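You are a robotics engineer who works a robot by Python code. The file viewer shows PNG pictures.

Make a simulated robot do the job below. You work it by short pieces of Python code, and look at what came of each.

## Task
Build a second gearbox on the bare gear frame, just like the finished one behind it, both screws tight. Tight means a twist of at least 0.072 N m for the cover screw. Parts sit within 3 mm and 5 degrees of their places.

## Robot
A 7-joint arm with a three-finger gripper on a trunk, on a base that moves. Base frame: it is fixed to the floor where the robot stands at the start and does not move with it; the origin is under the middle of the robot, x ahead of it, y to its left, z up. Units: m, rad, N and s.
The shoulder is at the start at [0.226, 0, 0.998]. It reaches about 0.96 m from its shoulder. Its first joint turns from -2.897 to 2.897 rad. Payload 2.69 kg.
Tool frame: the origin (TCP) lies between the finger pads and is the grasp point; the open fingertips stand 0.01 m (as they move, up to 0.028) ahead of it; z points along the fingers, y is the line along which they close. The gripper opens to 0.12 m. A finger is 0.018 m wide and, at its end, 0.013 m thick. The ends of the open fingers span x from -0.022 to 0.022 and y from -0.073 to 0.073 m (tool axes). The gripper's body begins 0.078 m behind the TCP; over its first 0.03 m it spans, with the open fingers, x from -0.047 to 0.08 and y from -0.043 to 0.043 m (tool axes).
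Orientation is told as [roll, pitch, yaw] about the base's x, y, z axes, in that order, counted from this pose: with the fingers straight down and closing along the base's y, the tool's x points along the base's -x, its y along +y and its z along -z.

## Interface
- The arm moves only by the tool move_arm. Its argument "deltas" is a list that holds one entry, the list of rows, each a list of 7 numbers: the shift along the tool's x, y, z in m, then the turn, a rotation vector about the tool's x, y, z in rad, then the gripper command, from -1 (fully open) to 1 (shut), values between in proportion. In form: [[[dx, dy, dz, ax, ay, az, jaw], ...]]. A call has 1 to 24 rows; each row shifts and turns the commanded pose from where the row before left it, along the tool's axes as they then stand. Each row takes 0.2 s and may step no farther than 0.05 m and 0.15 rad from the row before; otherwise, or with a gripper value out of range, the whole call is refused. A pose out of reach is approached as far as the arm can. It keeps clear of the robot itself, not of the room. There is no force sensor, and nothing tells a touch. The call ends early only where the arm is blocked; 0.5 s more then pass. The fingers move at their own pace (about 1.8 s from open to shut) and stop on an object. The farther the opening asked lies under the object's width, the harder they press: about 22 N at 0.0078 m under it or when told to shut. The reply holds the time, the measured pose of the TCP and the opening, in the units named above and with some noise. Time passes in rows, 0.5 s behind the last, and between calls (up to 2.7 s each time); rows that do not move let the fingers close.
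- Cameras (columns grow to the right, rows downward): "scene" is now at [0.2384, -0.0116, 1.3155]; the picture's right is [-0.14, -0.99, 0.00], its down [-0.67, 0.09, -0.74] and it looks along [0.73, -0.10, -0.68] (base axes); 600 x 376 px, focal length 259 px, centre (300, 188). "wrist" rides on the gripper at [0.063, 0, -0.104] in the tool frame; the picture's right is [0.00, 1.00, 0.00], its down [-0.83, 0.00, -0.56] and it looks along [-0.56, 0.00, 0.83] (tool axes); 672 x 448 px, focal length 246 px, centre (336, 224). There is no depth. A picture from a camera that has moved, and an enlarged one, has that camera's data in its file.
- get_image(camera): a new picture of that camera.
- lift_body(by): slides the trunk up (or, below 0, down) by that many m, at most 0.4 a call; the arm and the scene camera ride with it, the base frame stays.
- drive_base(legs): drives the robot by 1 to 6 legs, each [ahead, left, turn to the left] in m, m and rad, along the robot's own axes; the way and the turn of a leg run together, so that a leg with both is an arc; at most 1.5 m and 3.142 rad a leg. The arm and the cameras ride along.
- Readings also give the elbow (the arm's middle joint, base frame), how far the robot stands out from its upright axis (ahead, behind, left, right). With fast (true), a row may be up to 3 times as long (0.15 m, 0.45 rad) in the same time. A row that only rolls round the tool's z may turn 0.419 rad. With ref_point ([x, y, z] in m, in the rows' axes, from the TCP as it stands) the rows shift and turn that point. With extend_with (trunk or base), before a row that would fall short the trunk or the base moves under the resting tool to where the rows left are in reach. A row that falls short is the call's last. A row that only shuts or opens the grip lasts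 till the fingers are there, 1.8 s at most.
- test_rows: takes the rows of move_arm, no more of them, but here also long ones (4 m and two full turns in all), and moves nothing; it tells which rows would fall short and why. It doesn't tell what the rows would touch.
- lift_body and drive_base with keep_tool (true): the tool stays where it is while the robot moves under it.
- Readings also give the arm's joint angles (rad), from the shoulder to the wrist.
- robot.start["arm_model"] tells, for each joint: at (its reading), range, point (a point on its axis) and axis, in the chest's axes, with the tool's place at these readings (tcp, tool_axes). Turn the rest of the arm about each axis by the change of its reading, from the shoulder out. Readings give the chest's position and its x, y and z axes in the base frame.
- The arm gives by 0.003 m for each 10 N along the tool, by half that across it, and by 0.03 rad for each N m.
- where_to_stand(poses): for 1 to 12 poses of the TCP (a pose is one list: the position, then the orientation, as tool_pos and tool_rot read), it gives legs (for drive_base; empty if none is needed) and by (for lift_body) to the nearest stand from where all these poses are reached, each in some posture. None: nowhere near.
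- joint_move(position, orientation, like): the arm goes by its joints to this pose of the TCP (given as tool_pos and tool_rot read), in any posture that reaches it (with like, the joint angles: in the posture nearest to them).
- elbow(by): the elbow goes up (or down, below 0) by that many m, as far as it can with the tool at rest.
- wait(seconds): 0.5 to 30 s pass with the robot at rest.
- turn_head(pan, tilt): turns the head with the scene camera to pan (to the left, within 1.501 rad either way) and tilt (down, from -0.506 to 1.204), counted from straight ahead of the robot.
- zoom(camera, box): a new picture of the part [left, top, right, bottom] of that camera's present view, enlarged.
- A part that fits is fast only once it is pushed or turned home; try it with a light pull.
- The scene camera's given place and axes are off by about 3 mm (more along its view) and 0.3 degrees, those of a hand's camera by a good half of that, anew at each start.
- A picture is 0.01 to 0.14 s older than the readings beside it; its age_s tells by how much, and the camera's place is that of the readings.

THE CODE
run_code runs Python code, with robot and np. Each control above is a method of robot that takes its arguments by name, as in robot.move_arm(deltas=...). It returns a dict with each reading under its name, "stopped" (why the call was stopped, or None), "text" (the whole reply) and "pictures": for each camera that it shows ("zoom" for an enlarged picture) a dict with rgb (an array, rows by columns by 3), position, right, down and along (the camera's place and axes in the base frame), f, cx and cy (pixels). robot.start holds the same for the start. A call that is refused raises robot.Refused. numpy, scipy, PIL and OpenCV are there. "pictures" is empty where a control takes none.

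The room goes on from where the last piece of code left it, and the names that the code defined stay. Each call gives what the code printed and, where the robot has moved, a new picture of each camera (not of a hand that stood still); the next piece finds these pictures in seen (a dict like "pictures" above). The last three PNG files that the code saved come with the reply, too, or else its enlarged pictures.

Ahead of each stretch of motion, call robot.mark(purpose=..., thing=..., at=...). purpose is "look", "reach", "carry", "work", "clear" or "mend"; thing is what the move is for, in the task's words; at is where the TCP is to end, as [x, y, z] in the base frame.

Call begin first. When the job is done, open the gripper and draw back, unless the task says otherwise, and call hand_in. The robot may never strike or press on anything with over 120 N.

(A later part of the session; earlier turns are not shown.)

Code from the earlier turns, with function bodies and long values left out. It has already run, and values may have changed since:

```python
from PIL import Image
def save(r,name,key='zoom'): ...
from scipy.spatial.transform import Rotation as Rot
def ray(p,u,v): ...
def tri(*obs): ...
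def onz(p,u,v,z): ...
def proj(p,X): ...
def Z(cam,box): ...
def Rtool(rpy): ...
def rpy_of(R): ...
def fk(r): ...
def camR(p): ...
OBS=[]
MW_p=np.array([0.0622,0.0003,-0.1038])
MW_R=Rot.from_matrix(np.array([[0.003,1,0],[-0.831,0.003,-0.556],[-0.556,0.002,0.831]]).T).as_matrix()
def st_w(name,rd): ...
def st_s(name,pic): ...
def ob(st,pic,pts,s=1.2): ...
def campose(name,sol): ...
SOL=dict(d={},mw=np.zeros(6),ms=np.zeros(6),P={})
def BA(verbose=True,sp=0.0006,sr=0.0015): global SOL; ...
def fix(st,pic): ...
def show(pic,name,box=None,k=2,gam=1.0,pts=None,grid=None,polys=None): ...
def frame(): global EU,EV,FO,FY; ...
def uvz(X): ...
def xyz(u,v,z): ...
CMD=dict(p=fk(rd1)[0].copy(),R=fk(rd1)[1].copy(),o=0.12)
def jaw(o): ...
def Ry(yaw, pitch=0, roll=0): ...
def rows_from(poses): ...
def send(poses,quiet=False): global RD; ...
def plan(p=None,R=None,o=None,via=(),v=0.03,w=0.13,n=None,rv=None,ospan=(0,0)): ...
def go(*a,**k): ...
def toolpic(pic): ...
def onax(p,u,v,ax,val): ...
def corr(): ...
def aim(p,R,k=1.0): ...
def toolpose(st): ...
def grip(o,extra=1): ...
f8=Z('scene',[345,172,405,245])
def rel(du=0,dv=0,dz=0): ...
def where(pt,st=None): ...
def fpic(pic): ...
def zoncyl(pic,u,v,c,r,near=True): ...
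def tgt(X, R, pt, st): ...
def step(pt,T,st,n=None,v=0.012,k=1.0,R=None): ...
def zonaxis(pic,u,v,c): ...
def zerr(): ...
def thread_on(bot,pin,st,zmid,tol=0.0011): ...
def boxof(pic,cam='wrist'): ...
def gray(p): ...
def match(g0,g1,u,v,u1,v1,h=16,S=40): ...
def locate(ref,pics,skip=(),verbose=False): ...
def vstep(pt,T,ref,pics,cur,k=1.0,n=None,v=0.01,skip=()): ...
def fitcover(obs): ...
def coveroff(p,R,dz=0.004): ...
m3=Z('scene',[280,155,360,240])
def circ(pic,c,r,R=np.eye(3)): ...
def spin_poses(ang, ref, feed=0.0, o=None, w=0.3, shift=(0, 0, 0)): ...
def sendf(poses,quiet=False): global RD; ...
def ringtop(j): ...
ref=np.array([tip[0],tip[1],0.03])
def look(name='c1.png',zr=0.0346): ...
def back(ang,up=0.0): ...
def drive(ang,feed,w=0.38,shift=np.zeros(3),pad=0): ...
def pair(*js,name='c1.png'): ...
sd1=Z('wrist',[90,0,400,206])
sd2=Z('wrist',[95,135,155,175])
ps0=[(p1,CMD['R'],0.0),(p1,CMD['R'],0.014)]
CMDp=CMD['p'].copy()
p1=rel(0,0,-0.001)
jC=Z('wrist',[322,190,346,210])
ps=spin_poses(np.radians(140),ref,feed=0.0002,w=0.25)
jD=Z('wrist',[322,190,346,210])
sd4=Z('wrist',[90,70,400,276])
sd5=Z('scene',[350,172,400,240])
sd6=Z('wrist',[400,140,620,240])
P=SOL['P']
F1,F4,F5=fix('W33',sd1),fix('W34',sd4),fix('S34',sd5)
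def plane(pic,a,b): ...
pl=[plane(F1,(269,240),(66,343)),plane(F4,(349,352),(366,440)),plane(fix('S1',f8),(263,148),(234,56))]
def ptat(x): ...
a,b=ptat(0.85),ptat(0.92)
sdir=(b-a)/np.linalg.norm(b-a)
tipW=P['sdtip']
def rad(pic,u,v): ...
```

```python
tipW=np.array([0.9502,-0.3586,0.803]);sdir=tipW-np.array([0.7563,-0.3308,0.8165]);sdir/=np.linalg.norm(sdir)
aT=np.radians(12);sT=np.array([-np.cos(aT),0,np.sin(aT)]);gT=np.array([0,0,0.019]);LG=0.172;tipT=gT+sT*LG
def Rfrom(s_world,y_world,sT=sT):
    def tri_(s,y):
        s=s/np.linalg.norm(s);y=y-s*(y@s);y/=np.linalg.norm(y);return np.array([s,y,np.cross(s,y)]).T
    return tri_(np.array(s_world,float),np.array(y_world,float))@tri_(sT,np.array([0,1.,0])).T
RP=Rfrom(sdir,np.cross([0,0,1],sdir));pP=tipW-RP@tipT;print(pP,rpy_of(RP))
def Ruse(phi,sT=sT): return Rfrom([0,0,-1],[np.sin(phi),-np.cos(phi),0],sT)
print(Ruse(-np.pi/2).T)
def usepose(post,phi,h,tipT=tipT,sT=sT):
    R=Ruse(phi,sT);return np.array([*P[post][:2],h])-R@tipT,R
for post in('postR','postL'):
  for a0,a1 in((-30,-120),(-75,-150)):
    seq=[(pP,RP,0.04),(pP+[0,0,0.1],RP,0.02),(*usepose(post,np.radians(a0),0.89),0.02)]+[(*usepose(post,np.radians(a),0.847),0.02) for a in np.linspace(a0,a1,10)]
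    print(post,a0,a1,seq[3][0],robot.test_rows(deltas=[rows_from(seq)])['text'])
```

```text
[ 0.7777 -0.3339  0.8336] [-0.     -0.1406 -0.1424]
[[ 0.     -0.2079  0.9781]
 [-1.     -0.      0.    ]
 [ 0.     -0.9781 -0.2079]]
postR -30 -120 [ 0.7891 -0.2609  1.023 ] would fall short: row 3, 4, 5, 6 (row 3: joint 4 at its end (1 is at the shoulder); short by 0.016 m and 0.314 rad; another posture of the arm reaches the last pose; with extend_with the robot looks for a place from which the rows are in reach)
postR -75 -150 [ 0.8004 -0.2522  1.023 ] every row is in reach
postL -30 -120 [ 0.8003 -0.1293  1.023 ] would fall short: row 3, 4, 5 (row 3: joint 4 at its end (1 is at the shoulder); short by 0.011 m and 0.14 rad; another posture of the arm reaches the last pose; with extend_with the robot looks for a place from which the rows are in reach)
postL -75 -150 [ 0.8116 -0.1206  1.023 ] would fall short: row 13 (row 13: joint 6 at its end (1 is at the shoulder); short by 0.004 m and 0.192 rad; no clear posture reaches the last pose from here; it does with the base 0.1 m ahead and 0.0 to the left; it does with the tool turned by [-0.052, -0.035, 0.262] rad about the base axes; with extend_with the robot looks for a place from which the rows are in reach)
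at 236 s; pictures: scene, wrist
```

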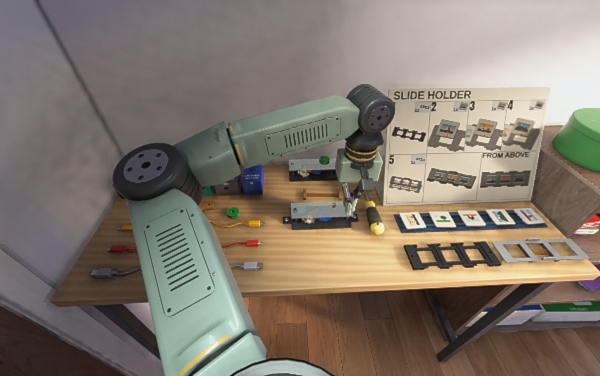

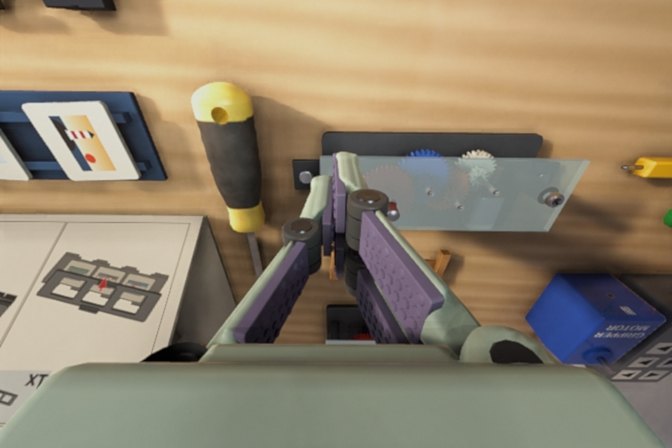

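```python
print('sT',sT,'gT',gT,'tipT',tipT,'ref',ref,'sdir',sdir,'tipW',tipW)
s=robot.get_image(camera='scene')['pictures']['scene'];show(s,'c1.png',k=2,grid=50)
w=robot.get_image(camera='wrist')['pictures']['wrist'];show(w,'c2.png',k=1.7,grid=50)
```

```text
sT [-0.9781  0.      0.2079] gT [0.    0.    0.019] tipT [-0.1682  0.      0.0548] ref [-0.0064 -0.0002  0.03  ] sdir [ 0.9875 -0.1416 -0.0688] tipW [ 0.9502 -0.3586  0.803 ]
at 236 s; pictures: c1.png, c2.png
```

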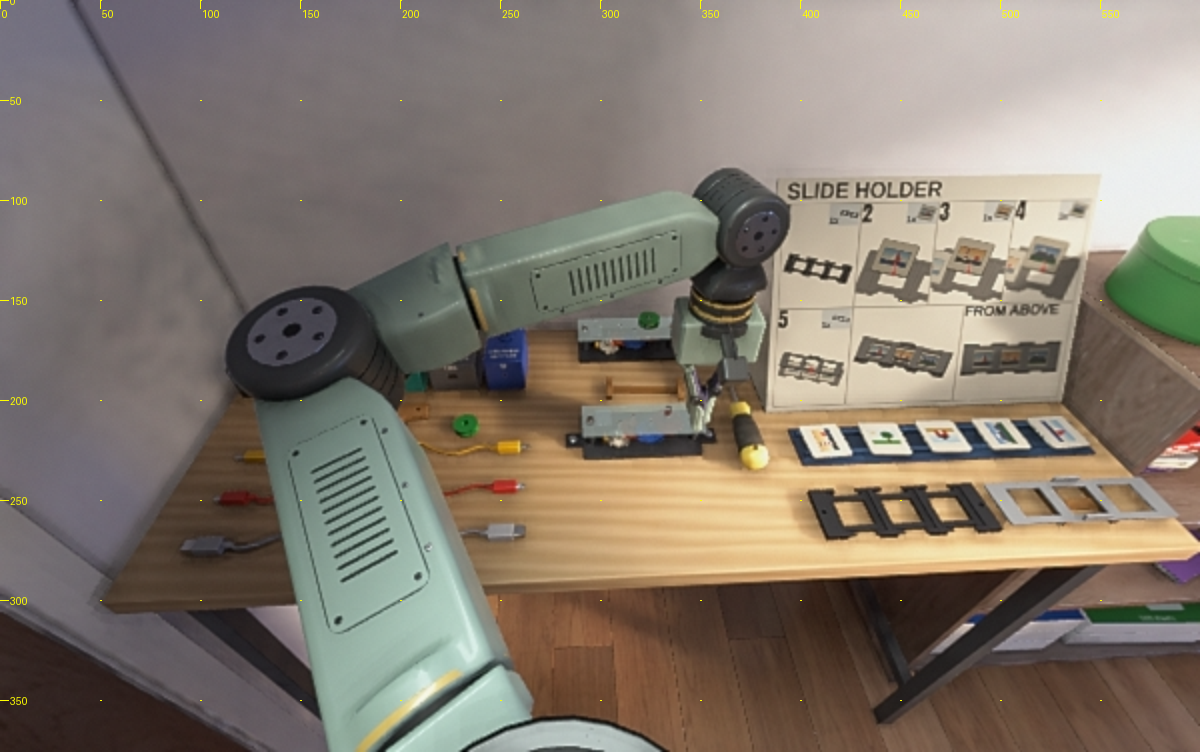

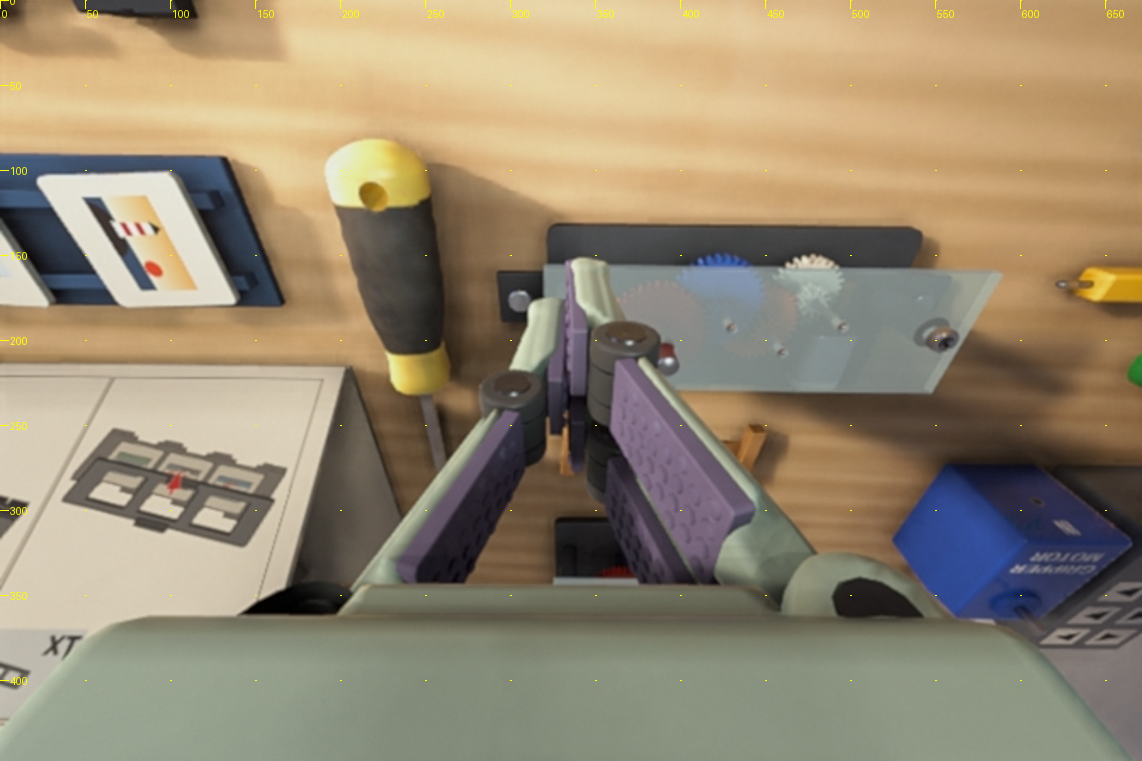

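```python
robot.mark(purpose='clear',thing='right cover screw',at=[0.7999,-0.2708,0.897])
ps=plan(rel(dz=0.0275),o=0.024,v=0.008,ospan=(0.3,0))
send(ps+[ps[-1]]*2)
j=Z('wrist',[306,140,376,200]);show(j,'c1.png',k=1.5,grid=50,gam=0.8)
j2=Z('scene',[330,185,390,235]);show(j2,'c2.png',k=1.5,grid=50,gam=0.8)
```

```text
t 237.3 fk [ 0.7985 -0.2703  0.9007] [ 0.0001  0.0038 -0.0919] err mm [-1.3  0.4  3.6] mrad [ 0.5  3.8 -7.1] open 0.0242 q [-0.52, 1.754, 1.347, 1.859, 1.325, 1.73, 1.854] stop None
at 237 s; pictures: scene, wrist, c1.png, c2.png
```

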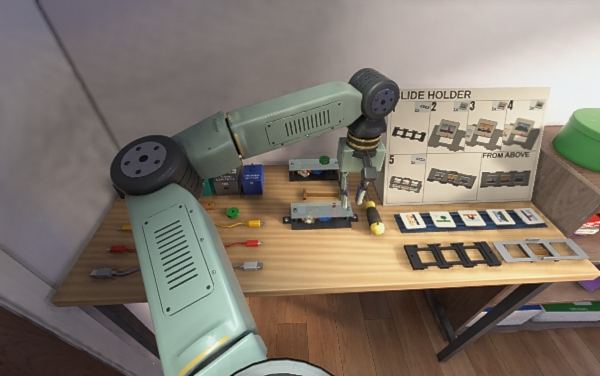

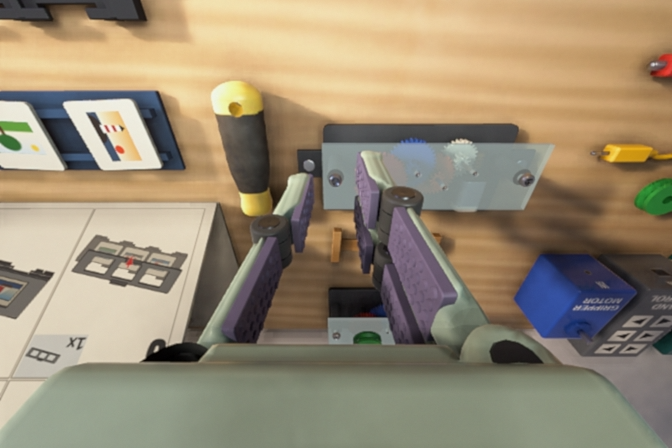

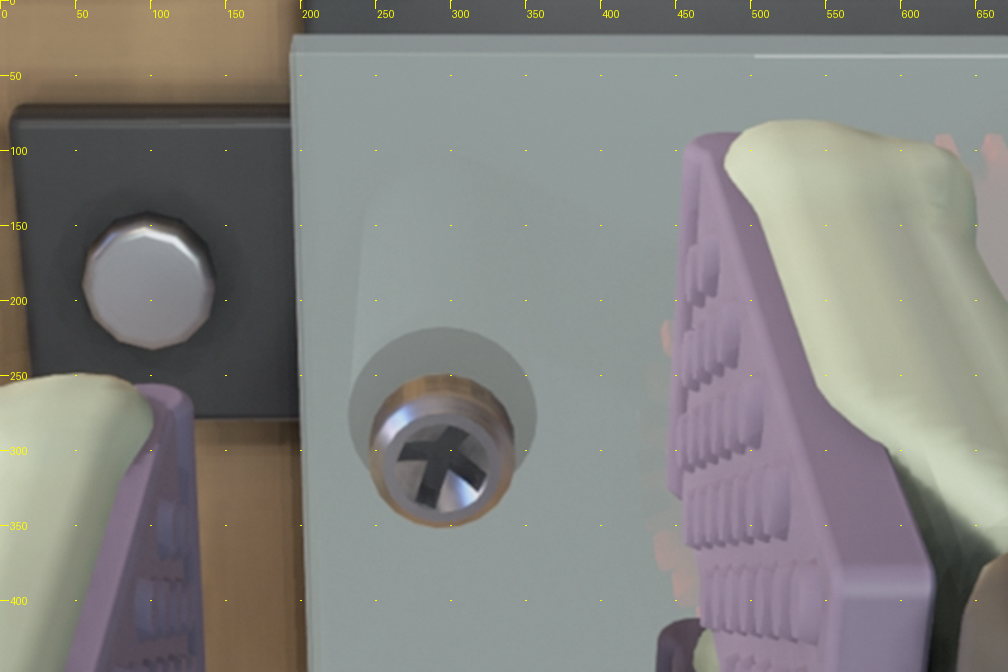

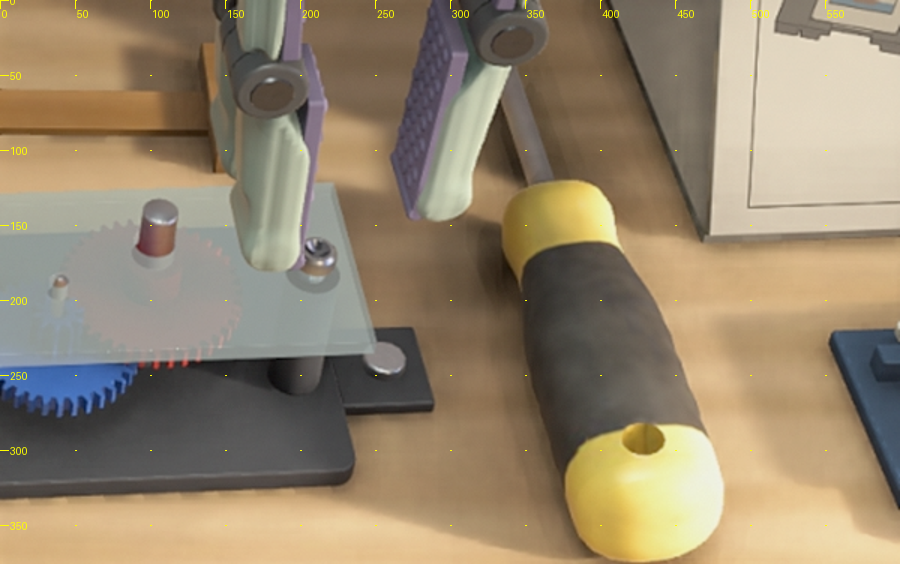

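```python
st_w('W35',RD)
jR=Z('wrist',[315,164,357,192]);jL=Z('wrist',[505,164,547,192])
show(jR,'c1.png',k=1.5,grid=50,gam=0.8);show(jL,'c2.png',k=1.5,grid=50,gam=0.8)
s0=robot.get_image(camera='scene')['pictures']['scene']
for k in ['postL','postR']: print(k,P[k],proj(s0,[*P[k][:2],0.848]))
uL=proj(s0,[*P['postL'][:2],0.847]);uR=proj(s0,[*P['postR'][:2],0.847])
sL=Z('scene',[round(uL[0]-19),round(uL[1]-12),round(uL[0]+19),round(uL[1]+12)]);sR=Z('scene',[round(uR[0]-19),round(uR[1]-12),round(uR[0]+19),round(uR[1]+12)])
Image.fromarray(np.hstack([(255*(j['rgb'][88:288,200:400]/255.)**0.8).astype(np.uint8) for j in (sL,sR)])).resize((1200,600),Image.BICUBIC).save('c3.png')
print([k for k in P])
```

```text
postL [ 0.8164 -0.1386  0.8404] [296.9074 209.4348]
postR [ 0.8052 -0.2701  0.8402] [350.4732 207.2475]
['blkBR', 'blkFL', 'blkFR', 'blue', 'boltL', 'boltR', 'bwL', 'bwR', 'cBL', 'cBR', 'cFL', 'cFR', 'ch1', 'ch2', 'ch3', 'chB', 'chL', 'chR', 'col1', 'col2', 'col3', 'col4', 'fwL', 'fwR', 'h9', 'hang', 'lwF', 'mcBL', 'mcBR', 'mcFL', 'mcFR', 'mpul', 'mscrewL', 'mscrewR', 'mshaft', 'orange', 'pin1', 'pin2', 'pin3', 'pin4', 'postL', 'postR', 'poster', 'pulley', 'redtop', 'rwB', 'rwF', 'screwA', 'screwB', 'sdtip', 'shaft', 'white', 'wtip']
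at 237 s; pictures: c1.png, c2.png, c3.png
```

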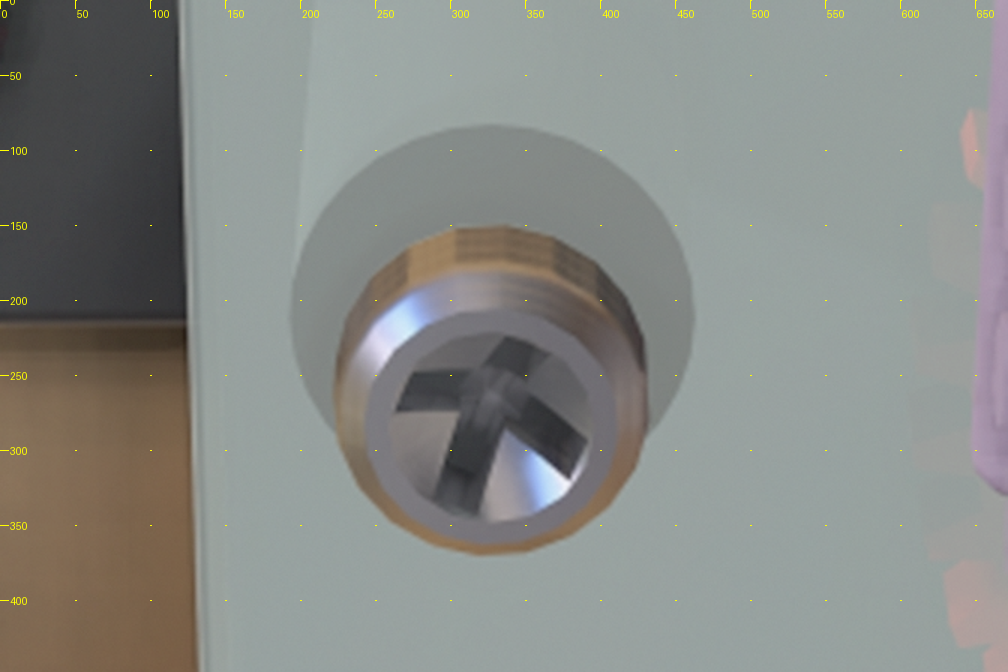

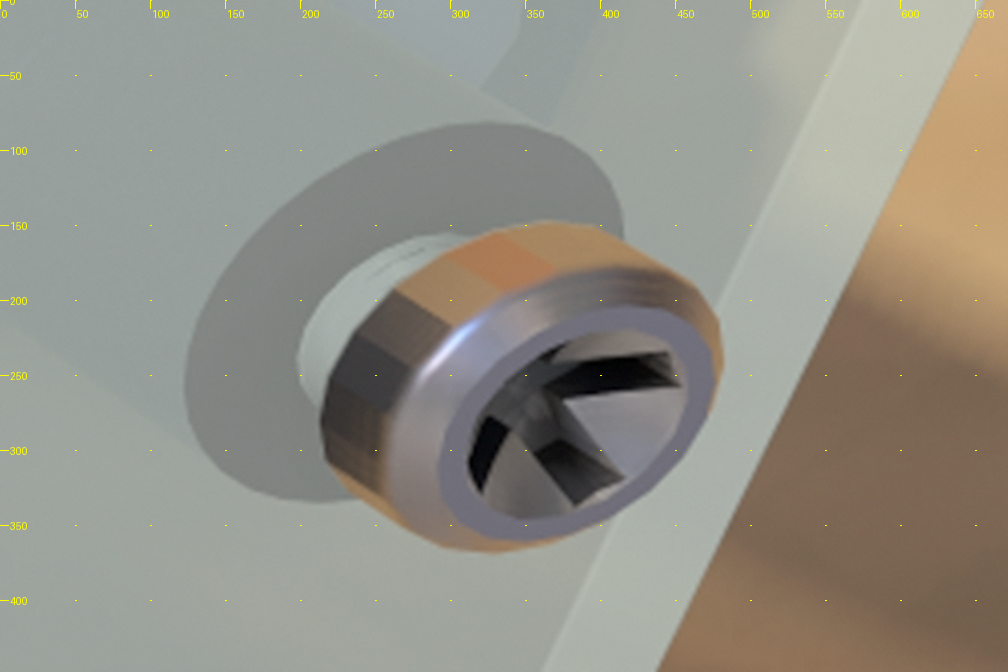

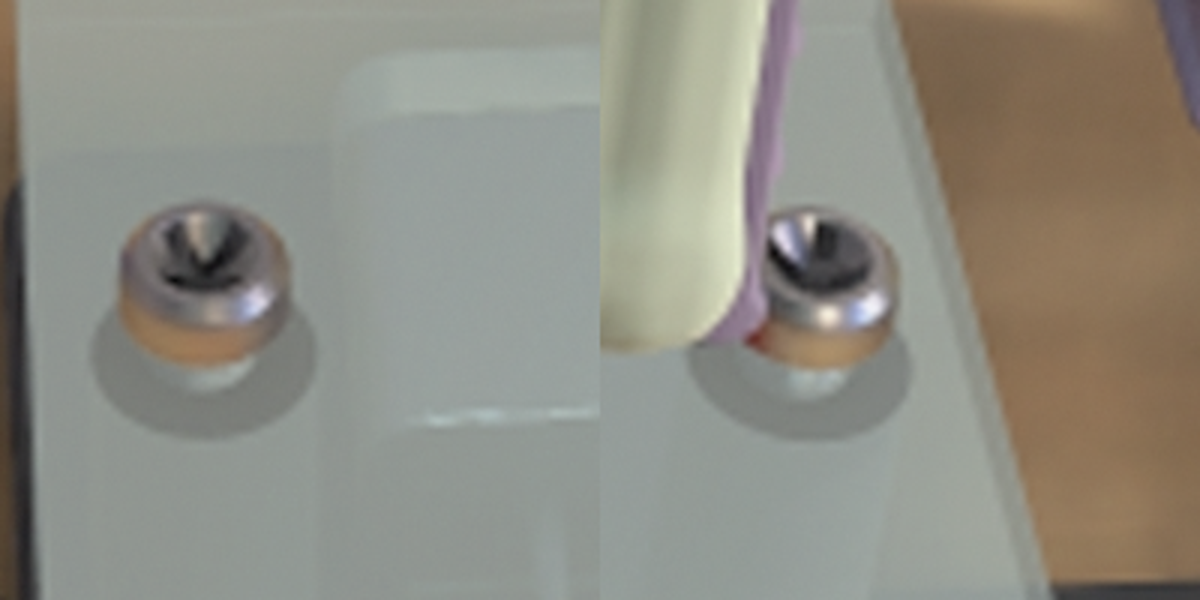

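```python
print(sorted({(o[0]) for o in OBS}))
print([ (o[1]) for o in OBS if o[0]=='W34'],[ (o[1]) for o in OBS if o[0]=='S34'])
for k in ['W33','W34']:
    if k in SOL['d']: print(k,SOL['d'][k]*1000)
F=lambda j:fix('W34',j)
def rawpic(pic,p,R):
    mp=MW_p+SOL['mw'][:3];mR=MW_R@Rot.from_rotvec(SOL['mw'][3:]).as_matrix();C=R@mR
    N=dict(pic);N.update(position=p+R@mp,right=C[:,0],down=C[:,1],along=C[:,2]);return N
p_,R_=fk(RD)
a=rawpic(jR,p_,R_);b=rawpic(jL,p_,R_)
for nm,pic,c,ends,post in [('R',a,(491,427),[(398,392),(524,345),(580,458),(455,510)],(492,315)),('L',b,(577,423),[(675,369),(598,492),(475,472),(555,345)],(404,312))]:
    X0=onz(pic,post[0]/1.5,post[1]/1.5,0.8404);print(nm,'post',X0,'head z',zonaxis(pic,c[0]/1.5,c[1]/1.5,X0))
    E=np.array([onz(pic,e[0]/1.5,e[1]/1.5,0.848) for e in ends])
    for i in (0,1):
        d=E[i+2]-E[i];print('  az',np.degrees(np.arctan2(d[1],d[0]))%90,'len',np.linalg.norm(d))
w=robot.get_image(camera='wrist')['pictures']['wrist']
N=rawpic(w,p_,R_)
pts=[proj(N,P[k]) for k in ['boltR','boltL','cFL','cFR','cBL','cBR','hang','poster','sdtip','shaft','pulley','mscrewR','mpul']]
print([(k,np.round(q,1)) for k,q in zip(['boltR','boltL','cFL','cFR','cBL','cBR','hang','poster','sdtip','shaft','pulley','mscrewR','mpul'],pts)])
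show(w,'c1.png',k=1.8,pts=pts,grid=50)
jh=Z('wrist',[170,70,320,230]);show(jh,'c2.png',k=1.5,grid=50)
```

```text
['S0', 'S1', 'S12', 'S15', 'S17', 'S20', 'S23', 'S26', 'S27', 'S32', 'S34', 'S9', 'W0', 'W1', 'W10', 'W11', 'W12', 'W13', 'W14', 'W15', 'W16', 'W17', 'W18', 'W2', 'W20', 'W22', 'W23', 'W24', 'W26', 'W28', 'W29', 'W3', 'W30', 'W32', 'W33', 'W34', 'W4', 'W5', 'W6', 'W7', 'W8', 'W9']
['hang', 'boltR', 'poster', 'shaft', 'pin3', 'pin2', 'pin1', 'hdL'] ['hang', 'boltR', 'poster', 'pin3', 'shaft']
W33 [ 0.0561  0.7931  0.1992  0.028  -0.3054  0.3566]
W34 [ 0.0207  0.8797 -0.113  -2.4323 -0.1832  5.4274]
R post [ 0.8052 -0.2705  0.8404] head z (np.float64(0.8484338764063297), np.float64(3.996913993097534e-06))
  az 63.69284676010756 len 0.005578275296851551
  az 63.77588860370394 len 0.0054611988102099595
L post [ 0.8164 -0.1388  0.8404] head z (np.float64(0.8483074380383492), np.float64(2.423274758196459e-05))
  az 31.326855750635232 len 0.005353088522923732
  az 30.227537305273273 len 0.005522691948400749
[('boltR', array([309.9, 165.5])), ('boltL', array([520.8, 165.2])), ('cFL', array([466.1, 237.7])), ('cFR', array([312.8, 229.1])), ('cBL', array([450.3, 272.8])), ('cBR', array([312. , 265.9])), ('hang', array([236.4, 108.4])), ('poster', array([219. , 201.5])), ('sdtip', array([272.5, 284.1])), ('shaft', array([386.7, 195.7])), ('pulley', array([668.5, 199.6])), ('mscrewR', array([336.6, 336.9])), ('mpul', array([368.4, 348. ]))]
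at 237 s; pictures: c1.png, c2.png
```

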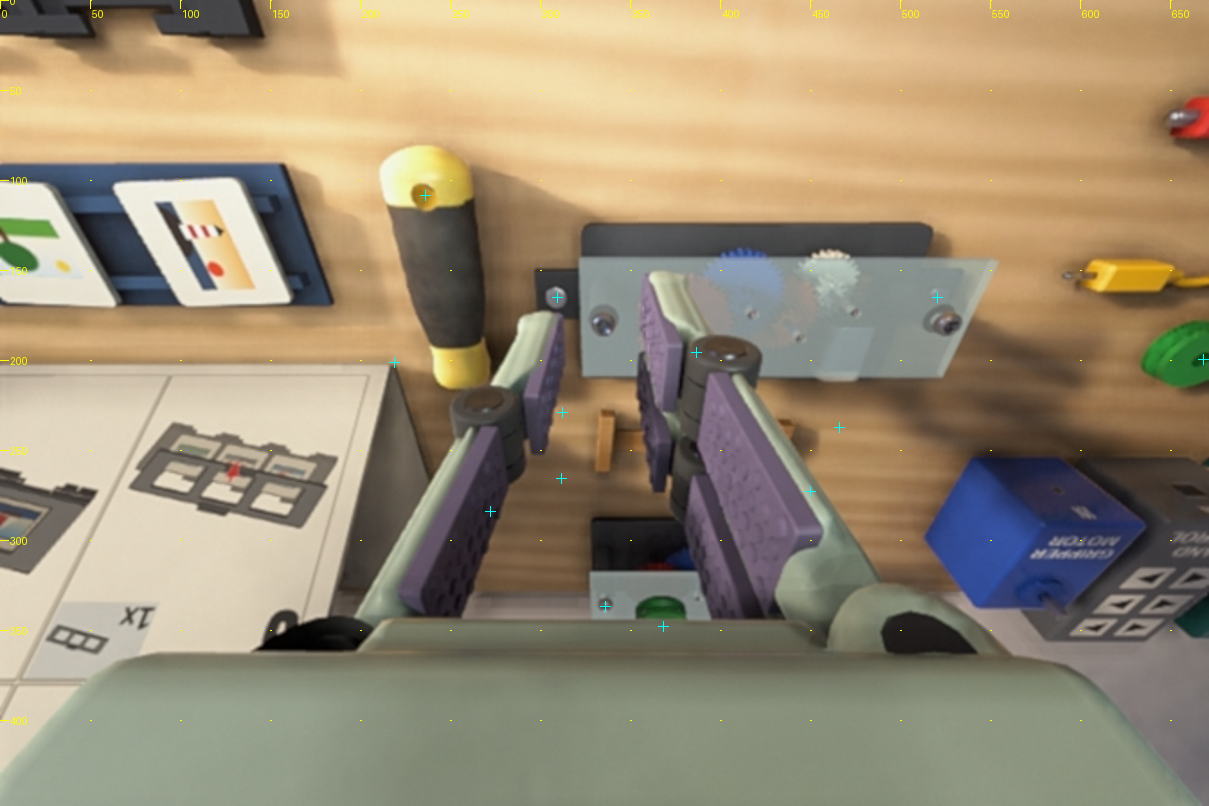

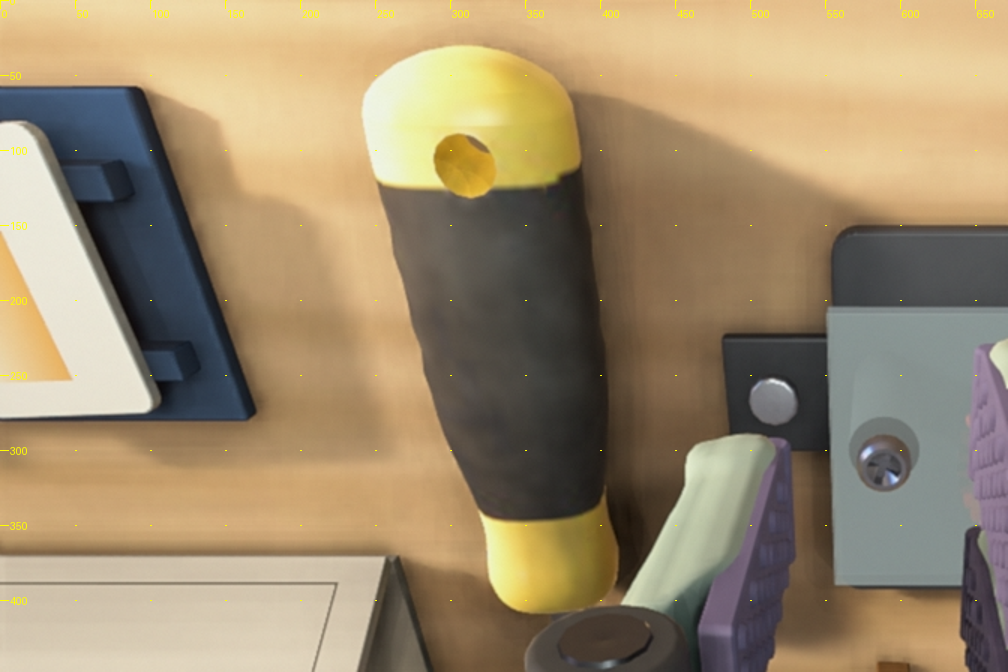

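```python
azL,azR=30.8,63.7
HL=np.array([0.8164,-0.1387,0.8483]);HR=np.array([0.8052,-0.2703,0.8483])
OFF=np.array([-0.0013,0.0006,0.0036])
pre=pP-0.05*RP[:,2]
robot.mark(purpose='reach',thing='screwdriver',at=list(map(float,pP)))
ps=plan(pre-OFF,RP,o=0.047,via=[(pre+CMD['p'])/2+[0,0,0.006]],v=0.02)
send(ps+[ps[-1]])
w=robot.get_image(camera='wrist')['pictures']['wrist']
p_,R_=fk(RD);N=rawpic(w,p_,R_)
ax=[tuple(proj(N,tipW-sdir*s)) for s in (0,0.1,0.15,0.172,0.215)]
show(w,'c1.png',k=1.8,grid=50,pts=ax+[proj(N,P['hang']),proj(N,P['boltR'])])
j2=Z('scene',[325,150,425,240]);show(j2,'c2.png',k=1.8,grid=50)
```

```text
t 238.9 fk [ 0.769  -0.3328  0.8819] [ 0.0035 -0.1392 -0.1462] err mm [-3.   0.7  2.3] mrad [ 3.7  0.9 -3.3] open 0.0468 q [-0.4, 1.778, 1.395, 1.969, 1.45, 1.635, 1.7] stop None
at 239 s; pictures: scene, wrist, c1.png, c2.png
```

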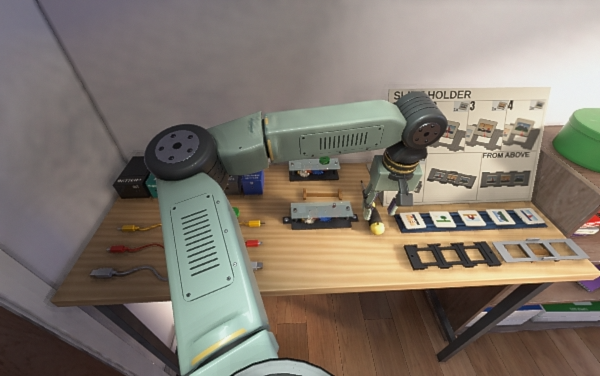

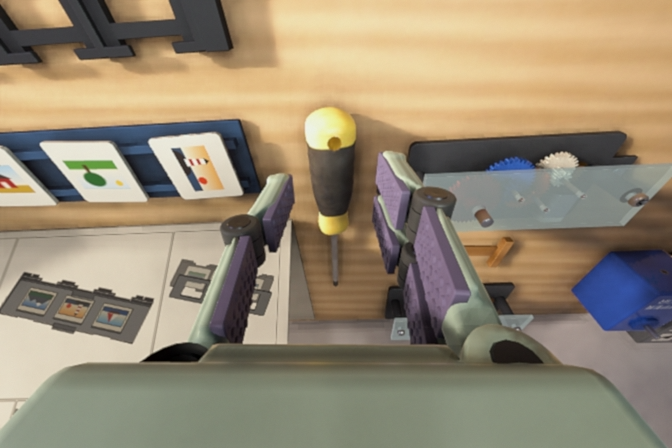

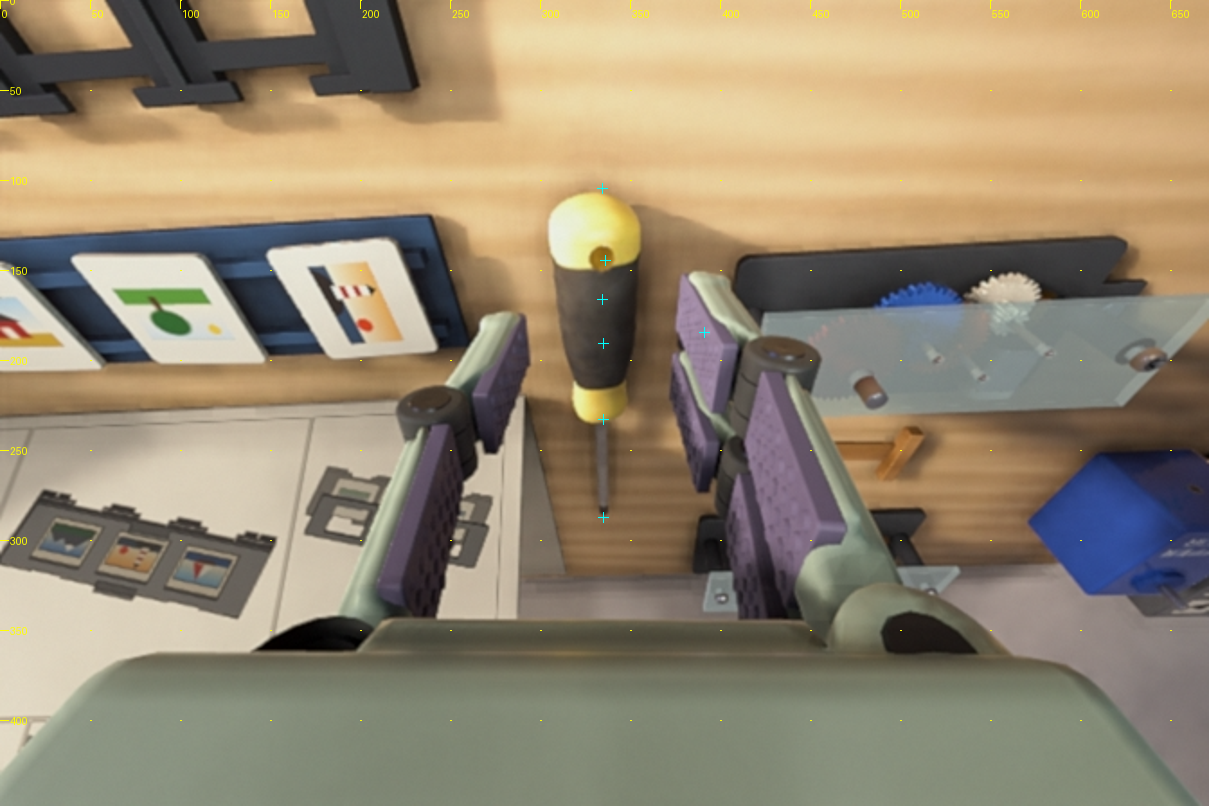

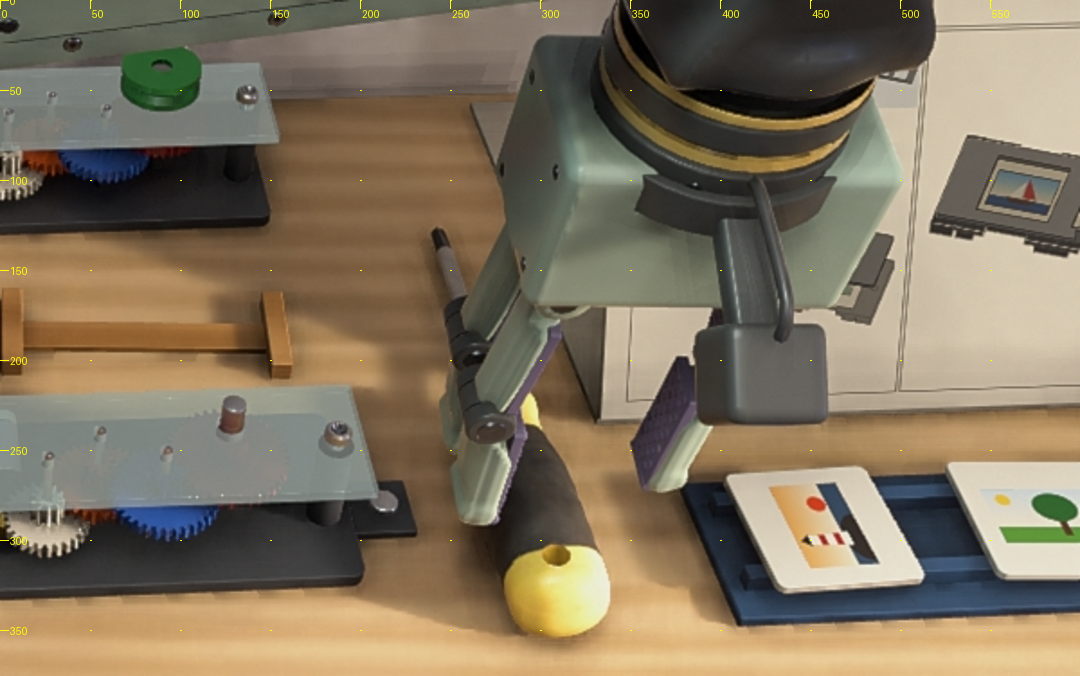

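```python
jt=Z('wrist',[314,265,356,293]);show(jt,'c1.png',k=1.5,grid=50,gam=0.6)
jh=Z('wrist',[230,100,440,240]);T=toolpic(jh)
show(jh,'c2.png',k=1.6,grid=50,polys=[[tuple(proj(T,[x,0,0.069])) for x in (0.05,-0.08)]])
s0=robot.get_image(camera='scene')['pictures']['scene'];u=proj(s0,tipW);js=Z('scene',[round(u[0]-19),round(u[1]-8),round(u[0]+19),round(u[1]+16)]);show(js,'c3.png',k=1.6,grid=50,gam=0.6)
st_w('W36',RD)
```

```text
at 239 s; pictures: c1.png, c2.png, c3.png
```

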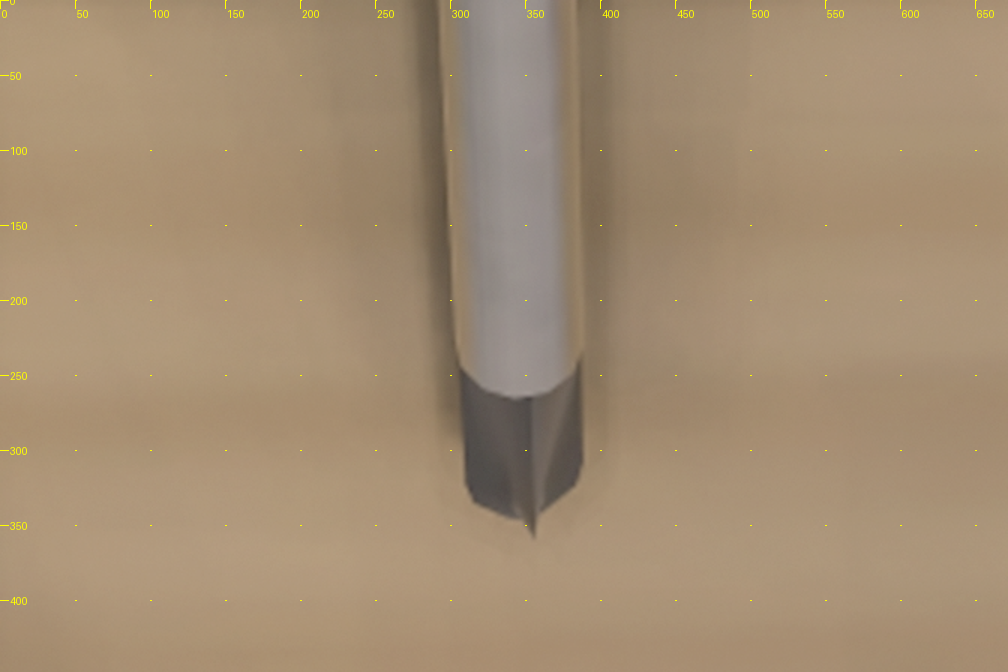

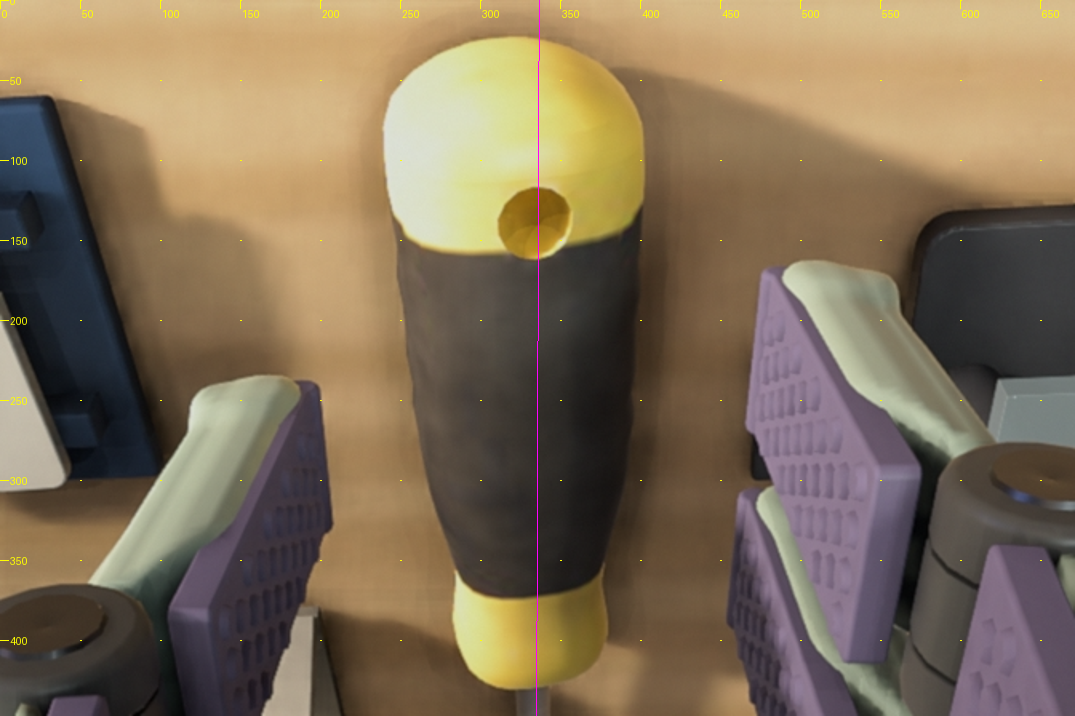

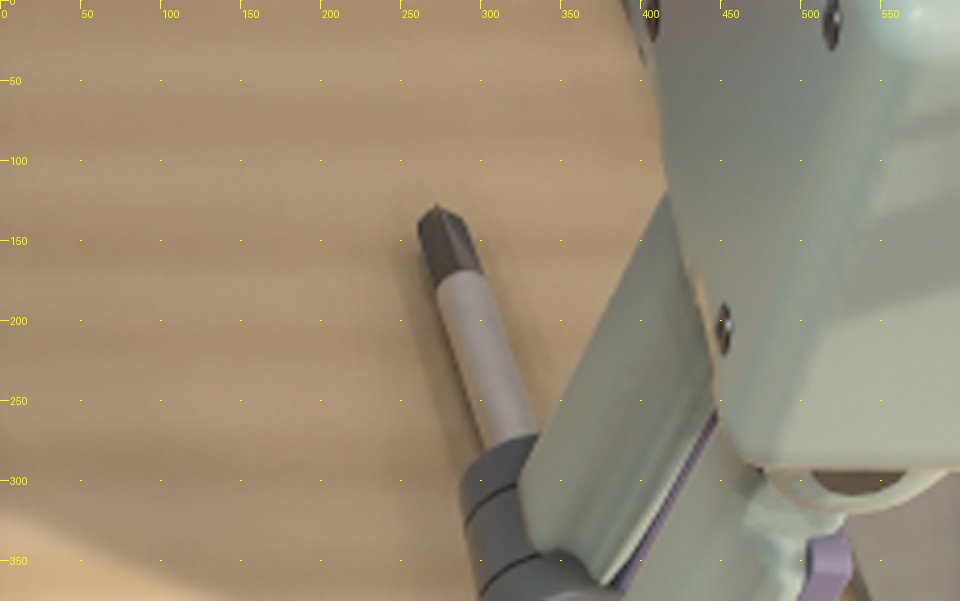

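```python
p_,R_=fk(RD)
Rn=Rot.from_rotvec([0,0,0.015]).as_matrix()@CMD['R']
tgtp=p_+R_@np.array([0,-0.0028,0])
along=(pP[2]+0.0005-tgtp[2])/R_[2,2]
tgtp=tgtp+R_[:,2]*along
tgtp+=R_[:,0]*((pP-tgtp)@R_[:,0])*0.8
print(tgtp,pP,along)
d=tgtp-p_
mid=CMD['p']+d-R_[:,2]*0.03
ps=plan(CMD['p']+d,Rn,via=[mid],v=0.009)
send(ps+[ps[-1]])
jh=Z('wrist',[230,100,440,240]);T=toolpic(jh)
show(jh,'c1.png',k=1.6,grid=50,polys=[[tuple(proj(T,[x,0,0.019])) for x in (0.05,-0.08)]])
j2=Z('scene',[335,180,415,250]);show(j2,'c2.png',k=1.8,grid=50)
```

```text
[ 0.7768 -0.3366  0.8344] [ 0.7777 -0.3339  0.8336] 0.04819344013656472
t 240.6 fk [ 0.7762 -0.3366  0.8352] [ 0.0034 -0.1383 -0.1382] err mm [-3.6  0.7  3.2] mrad [  3.6   1.8 -10.4] open 0.0468 q [-0.389, 1.724, 1.485, 1.974, 1.534, 1.576, 1.688] stop None
at 241 s; pictures: scene, wrist, c1.png, c2.png
```

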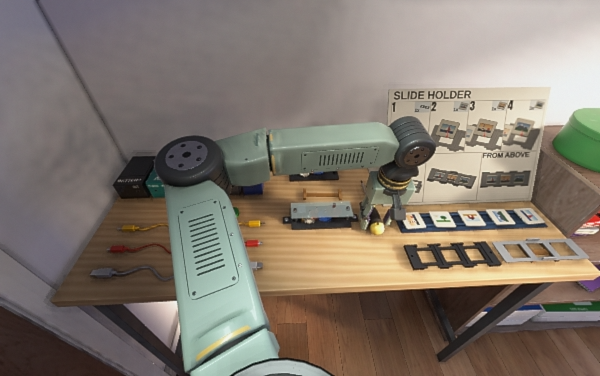

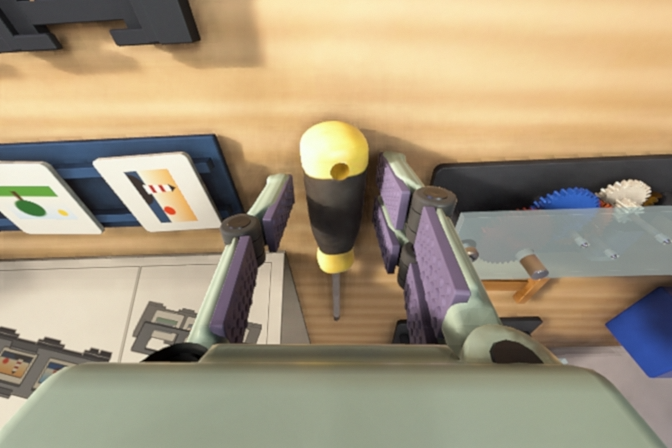

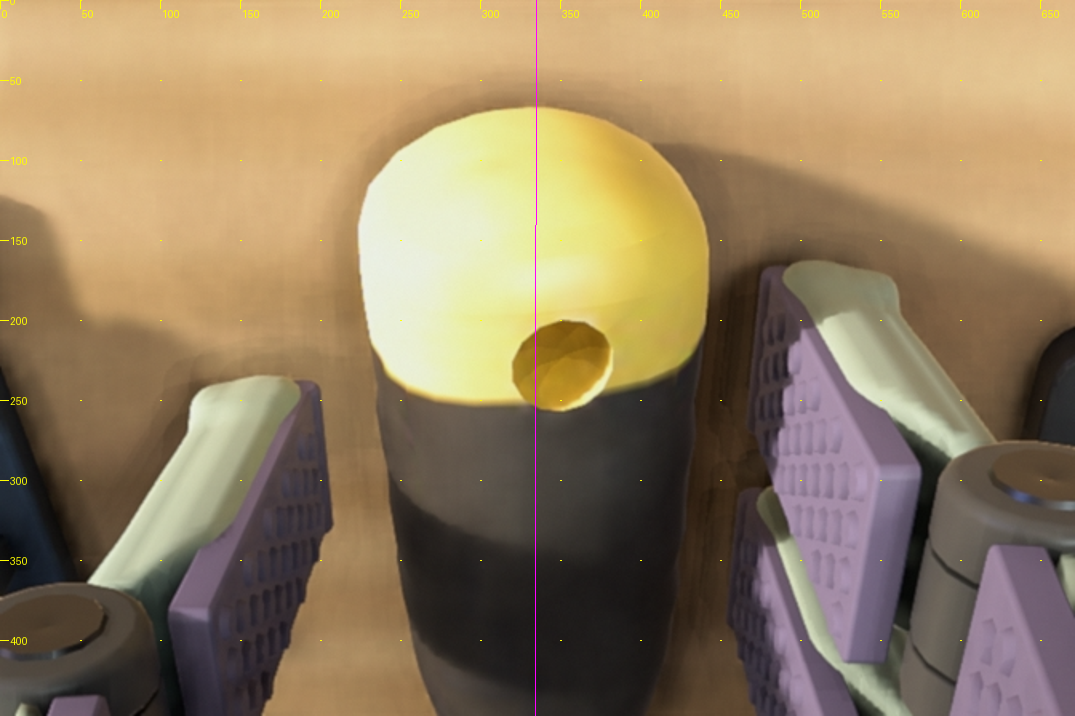

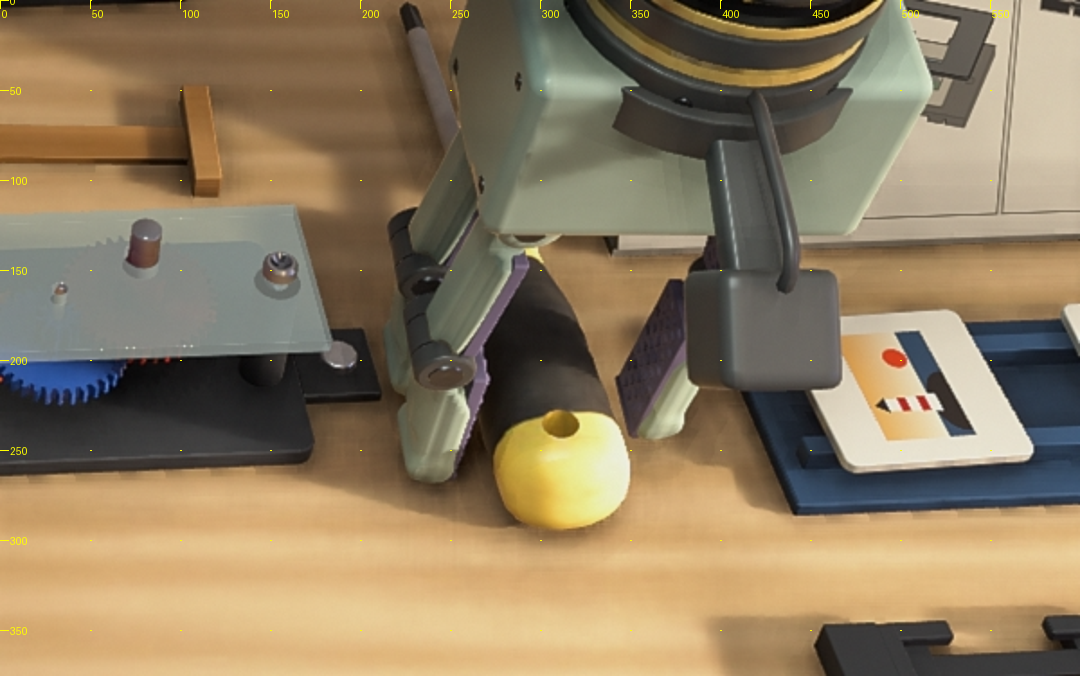

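```python
PICK=dict(cmd=(CMD['p'].copy(),CMD['R'].copy()),fk=fk(RD),rd=RD)
pick_pics=[Z('wrist',[230,100,440,240]),Z('wrist',[315,298,357,326]),robot.get_image(camera='wrist')['pictures']['wrist']]
grip(0.022,2)
jh=Z('wrist',[230,100,440,240]);T=toolpic(jh)
show(jh,'c1.png',k=1.6,grid=50,polys=[[tuple(proj(T,[x,0,0.019])) for x in (0.05,-0.08)]])
jt=Z('wrist',[315,298,357,326]);show(jt,'c2.png',k=1.5,grid=50,gam=0.6)
s0=robot.get_image(camera='scene')['pictures']['scene'];u=proj(s0,tipW);js=Z('scene',[round(u[0]-19),round(u[1]-8),round(u[0]+19),round(u[1]+16)]);show(js,'c3.png',k=1.6,grid=50,gam=0.6)
```

```text
t 242.0 fk [ 0.7762 -0.3366  0.8352] [ 0.0031 -0.1383 -0.1362] err mm [-3.6  0.7  3.2] mrad [ 3.4  1.9 -8.4] open 0.0337 q [-0.389, 1.724, 1.485, 1.974, 1.534, 1.576, 1.686] stop None
at 242 s; pictures: scene, wrist, c1.png, c2.png, c3.png
```

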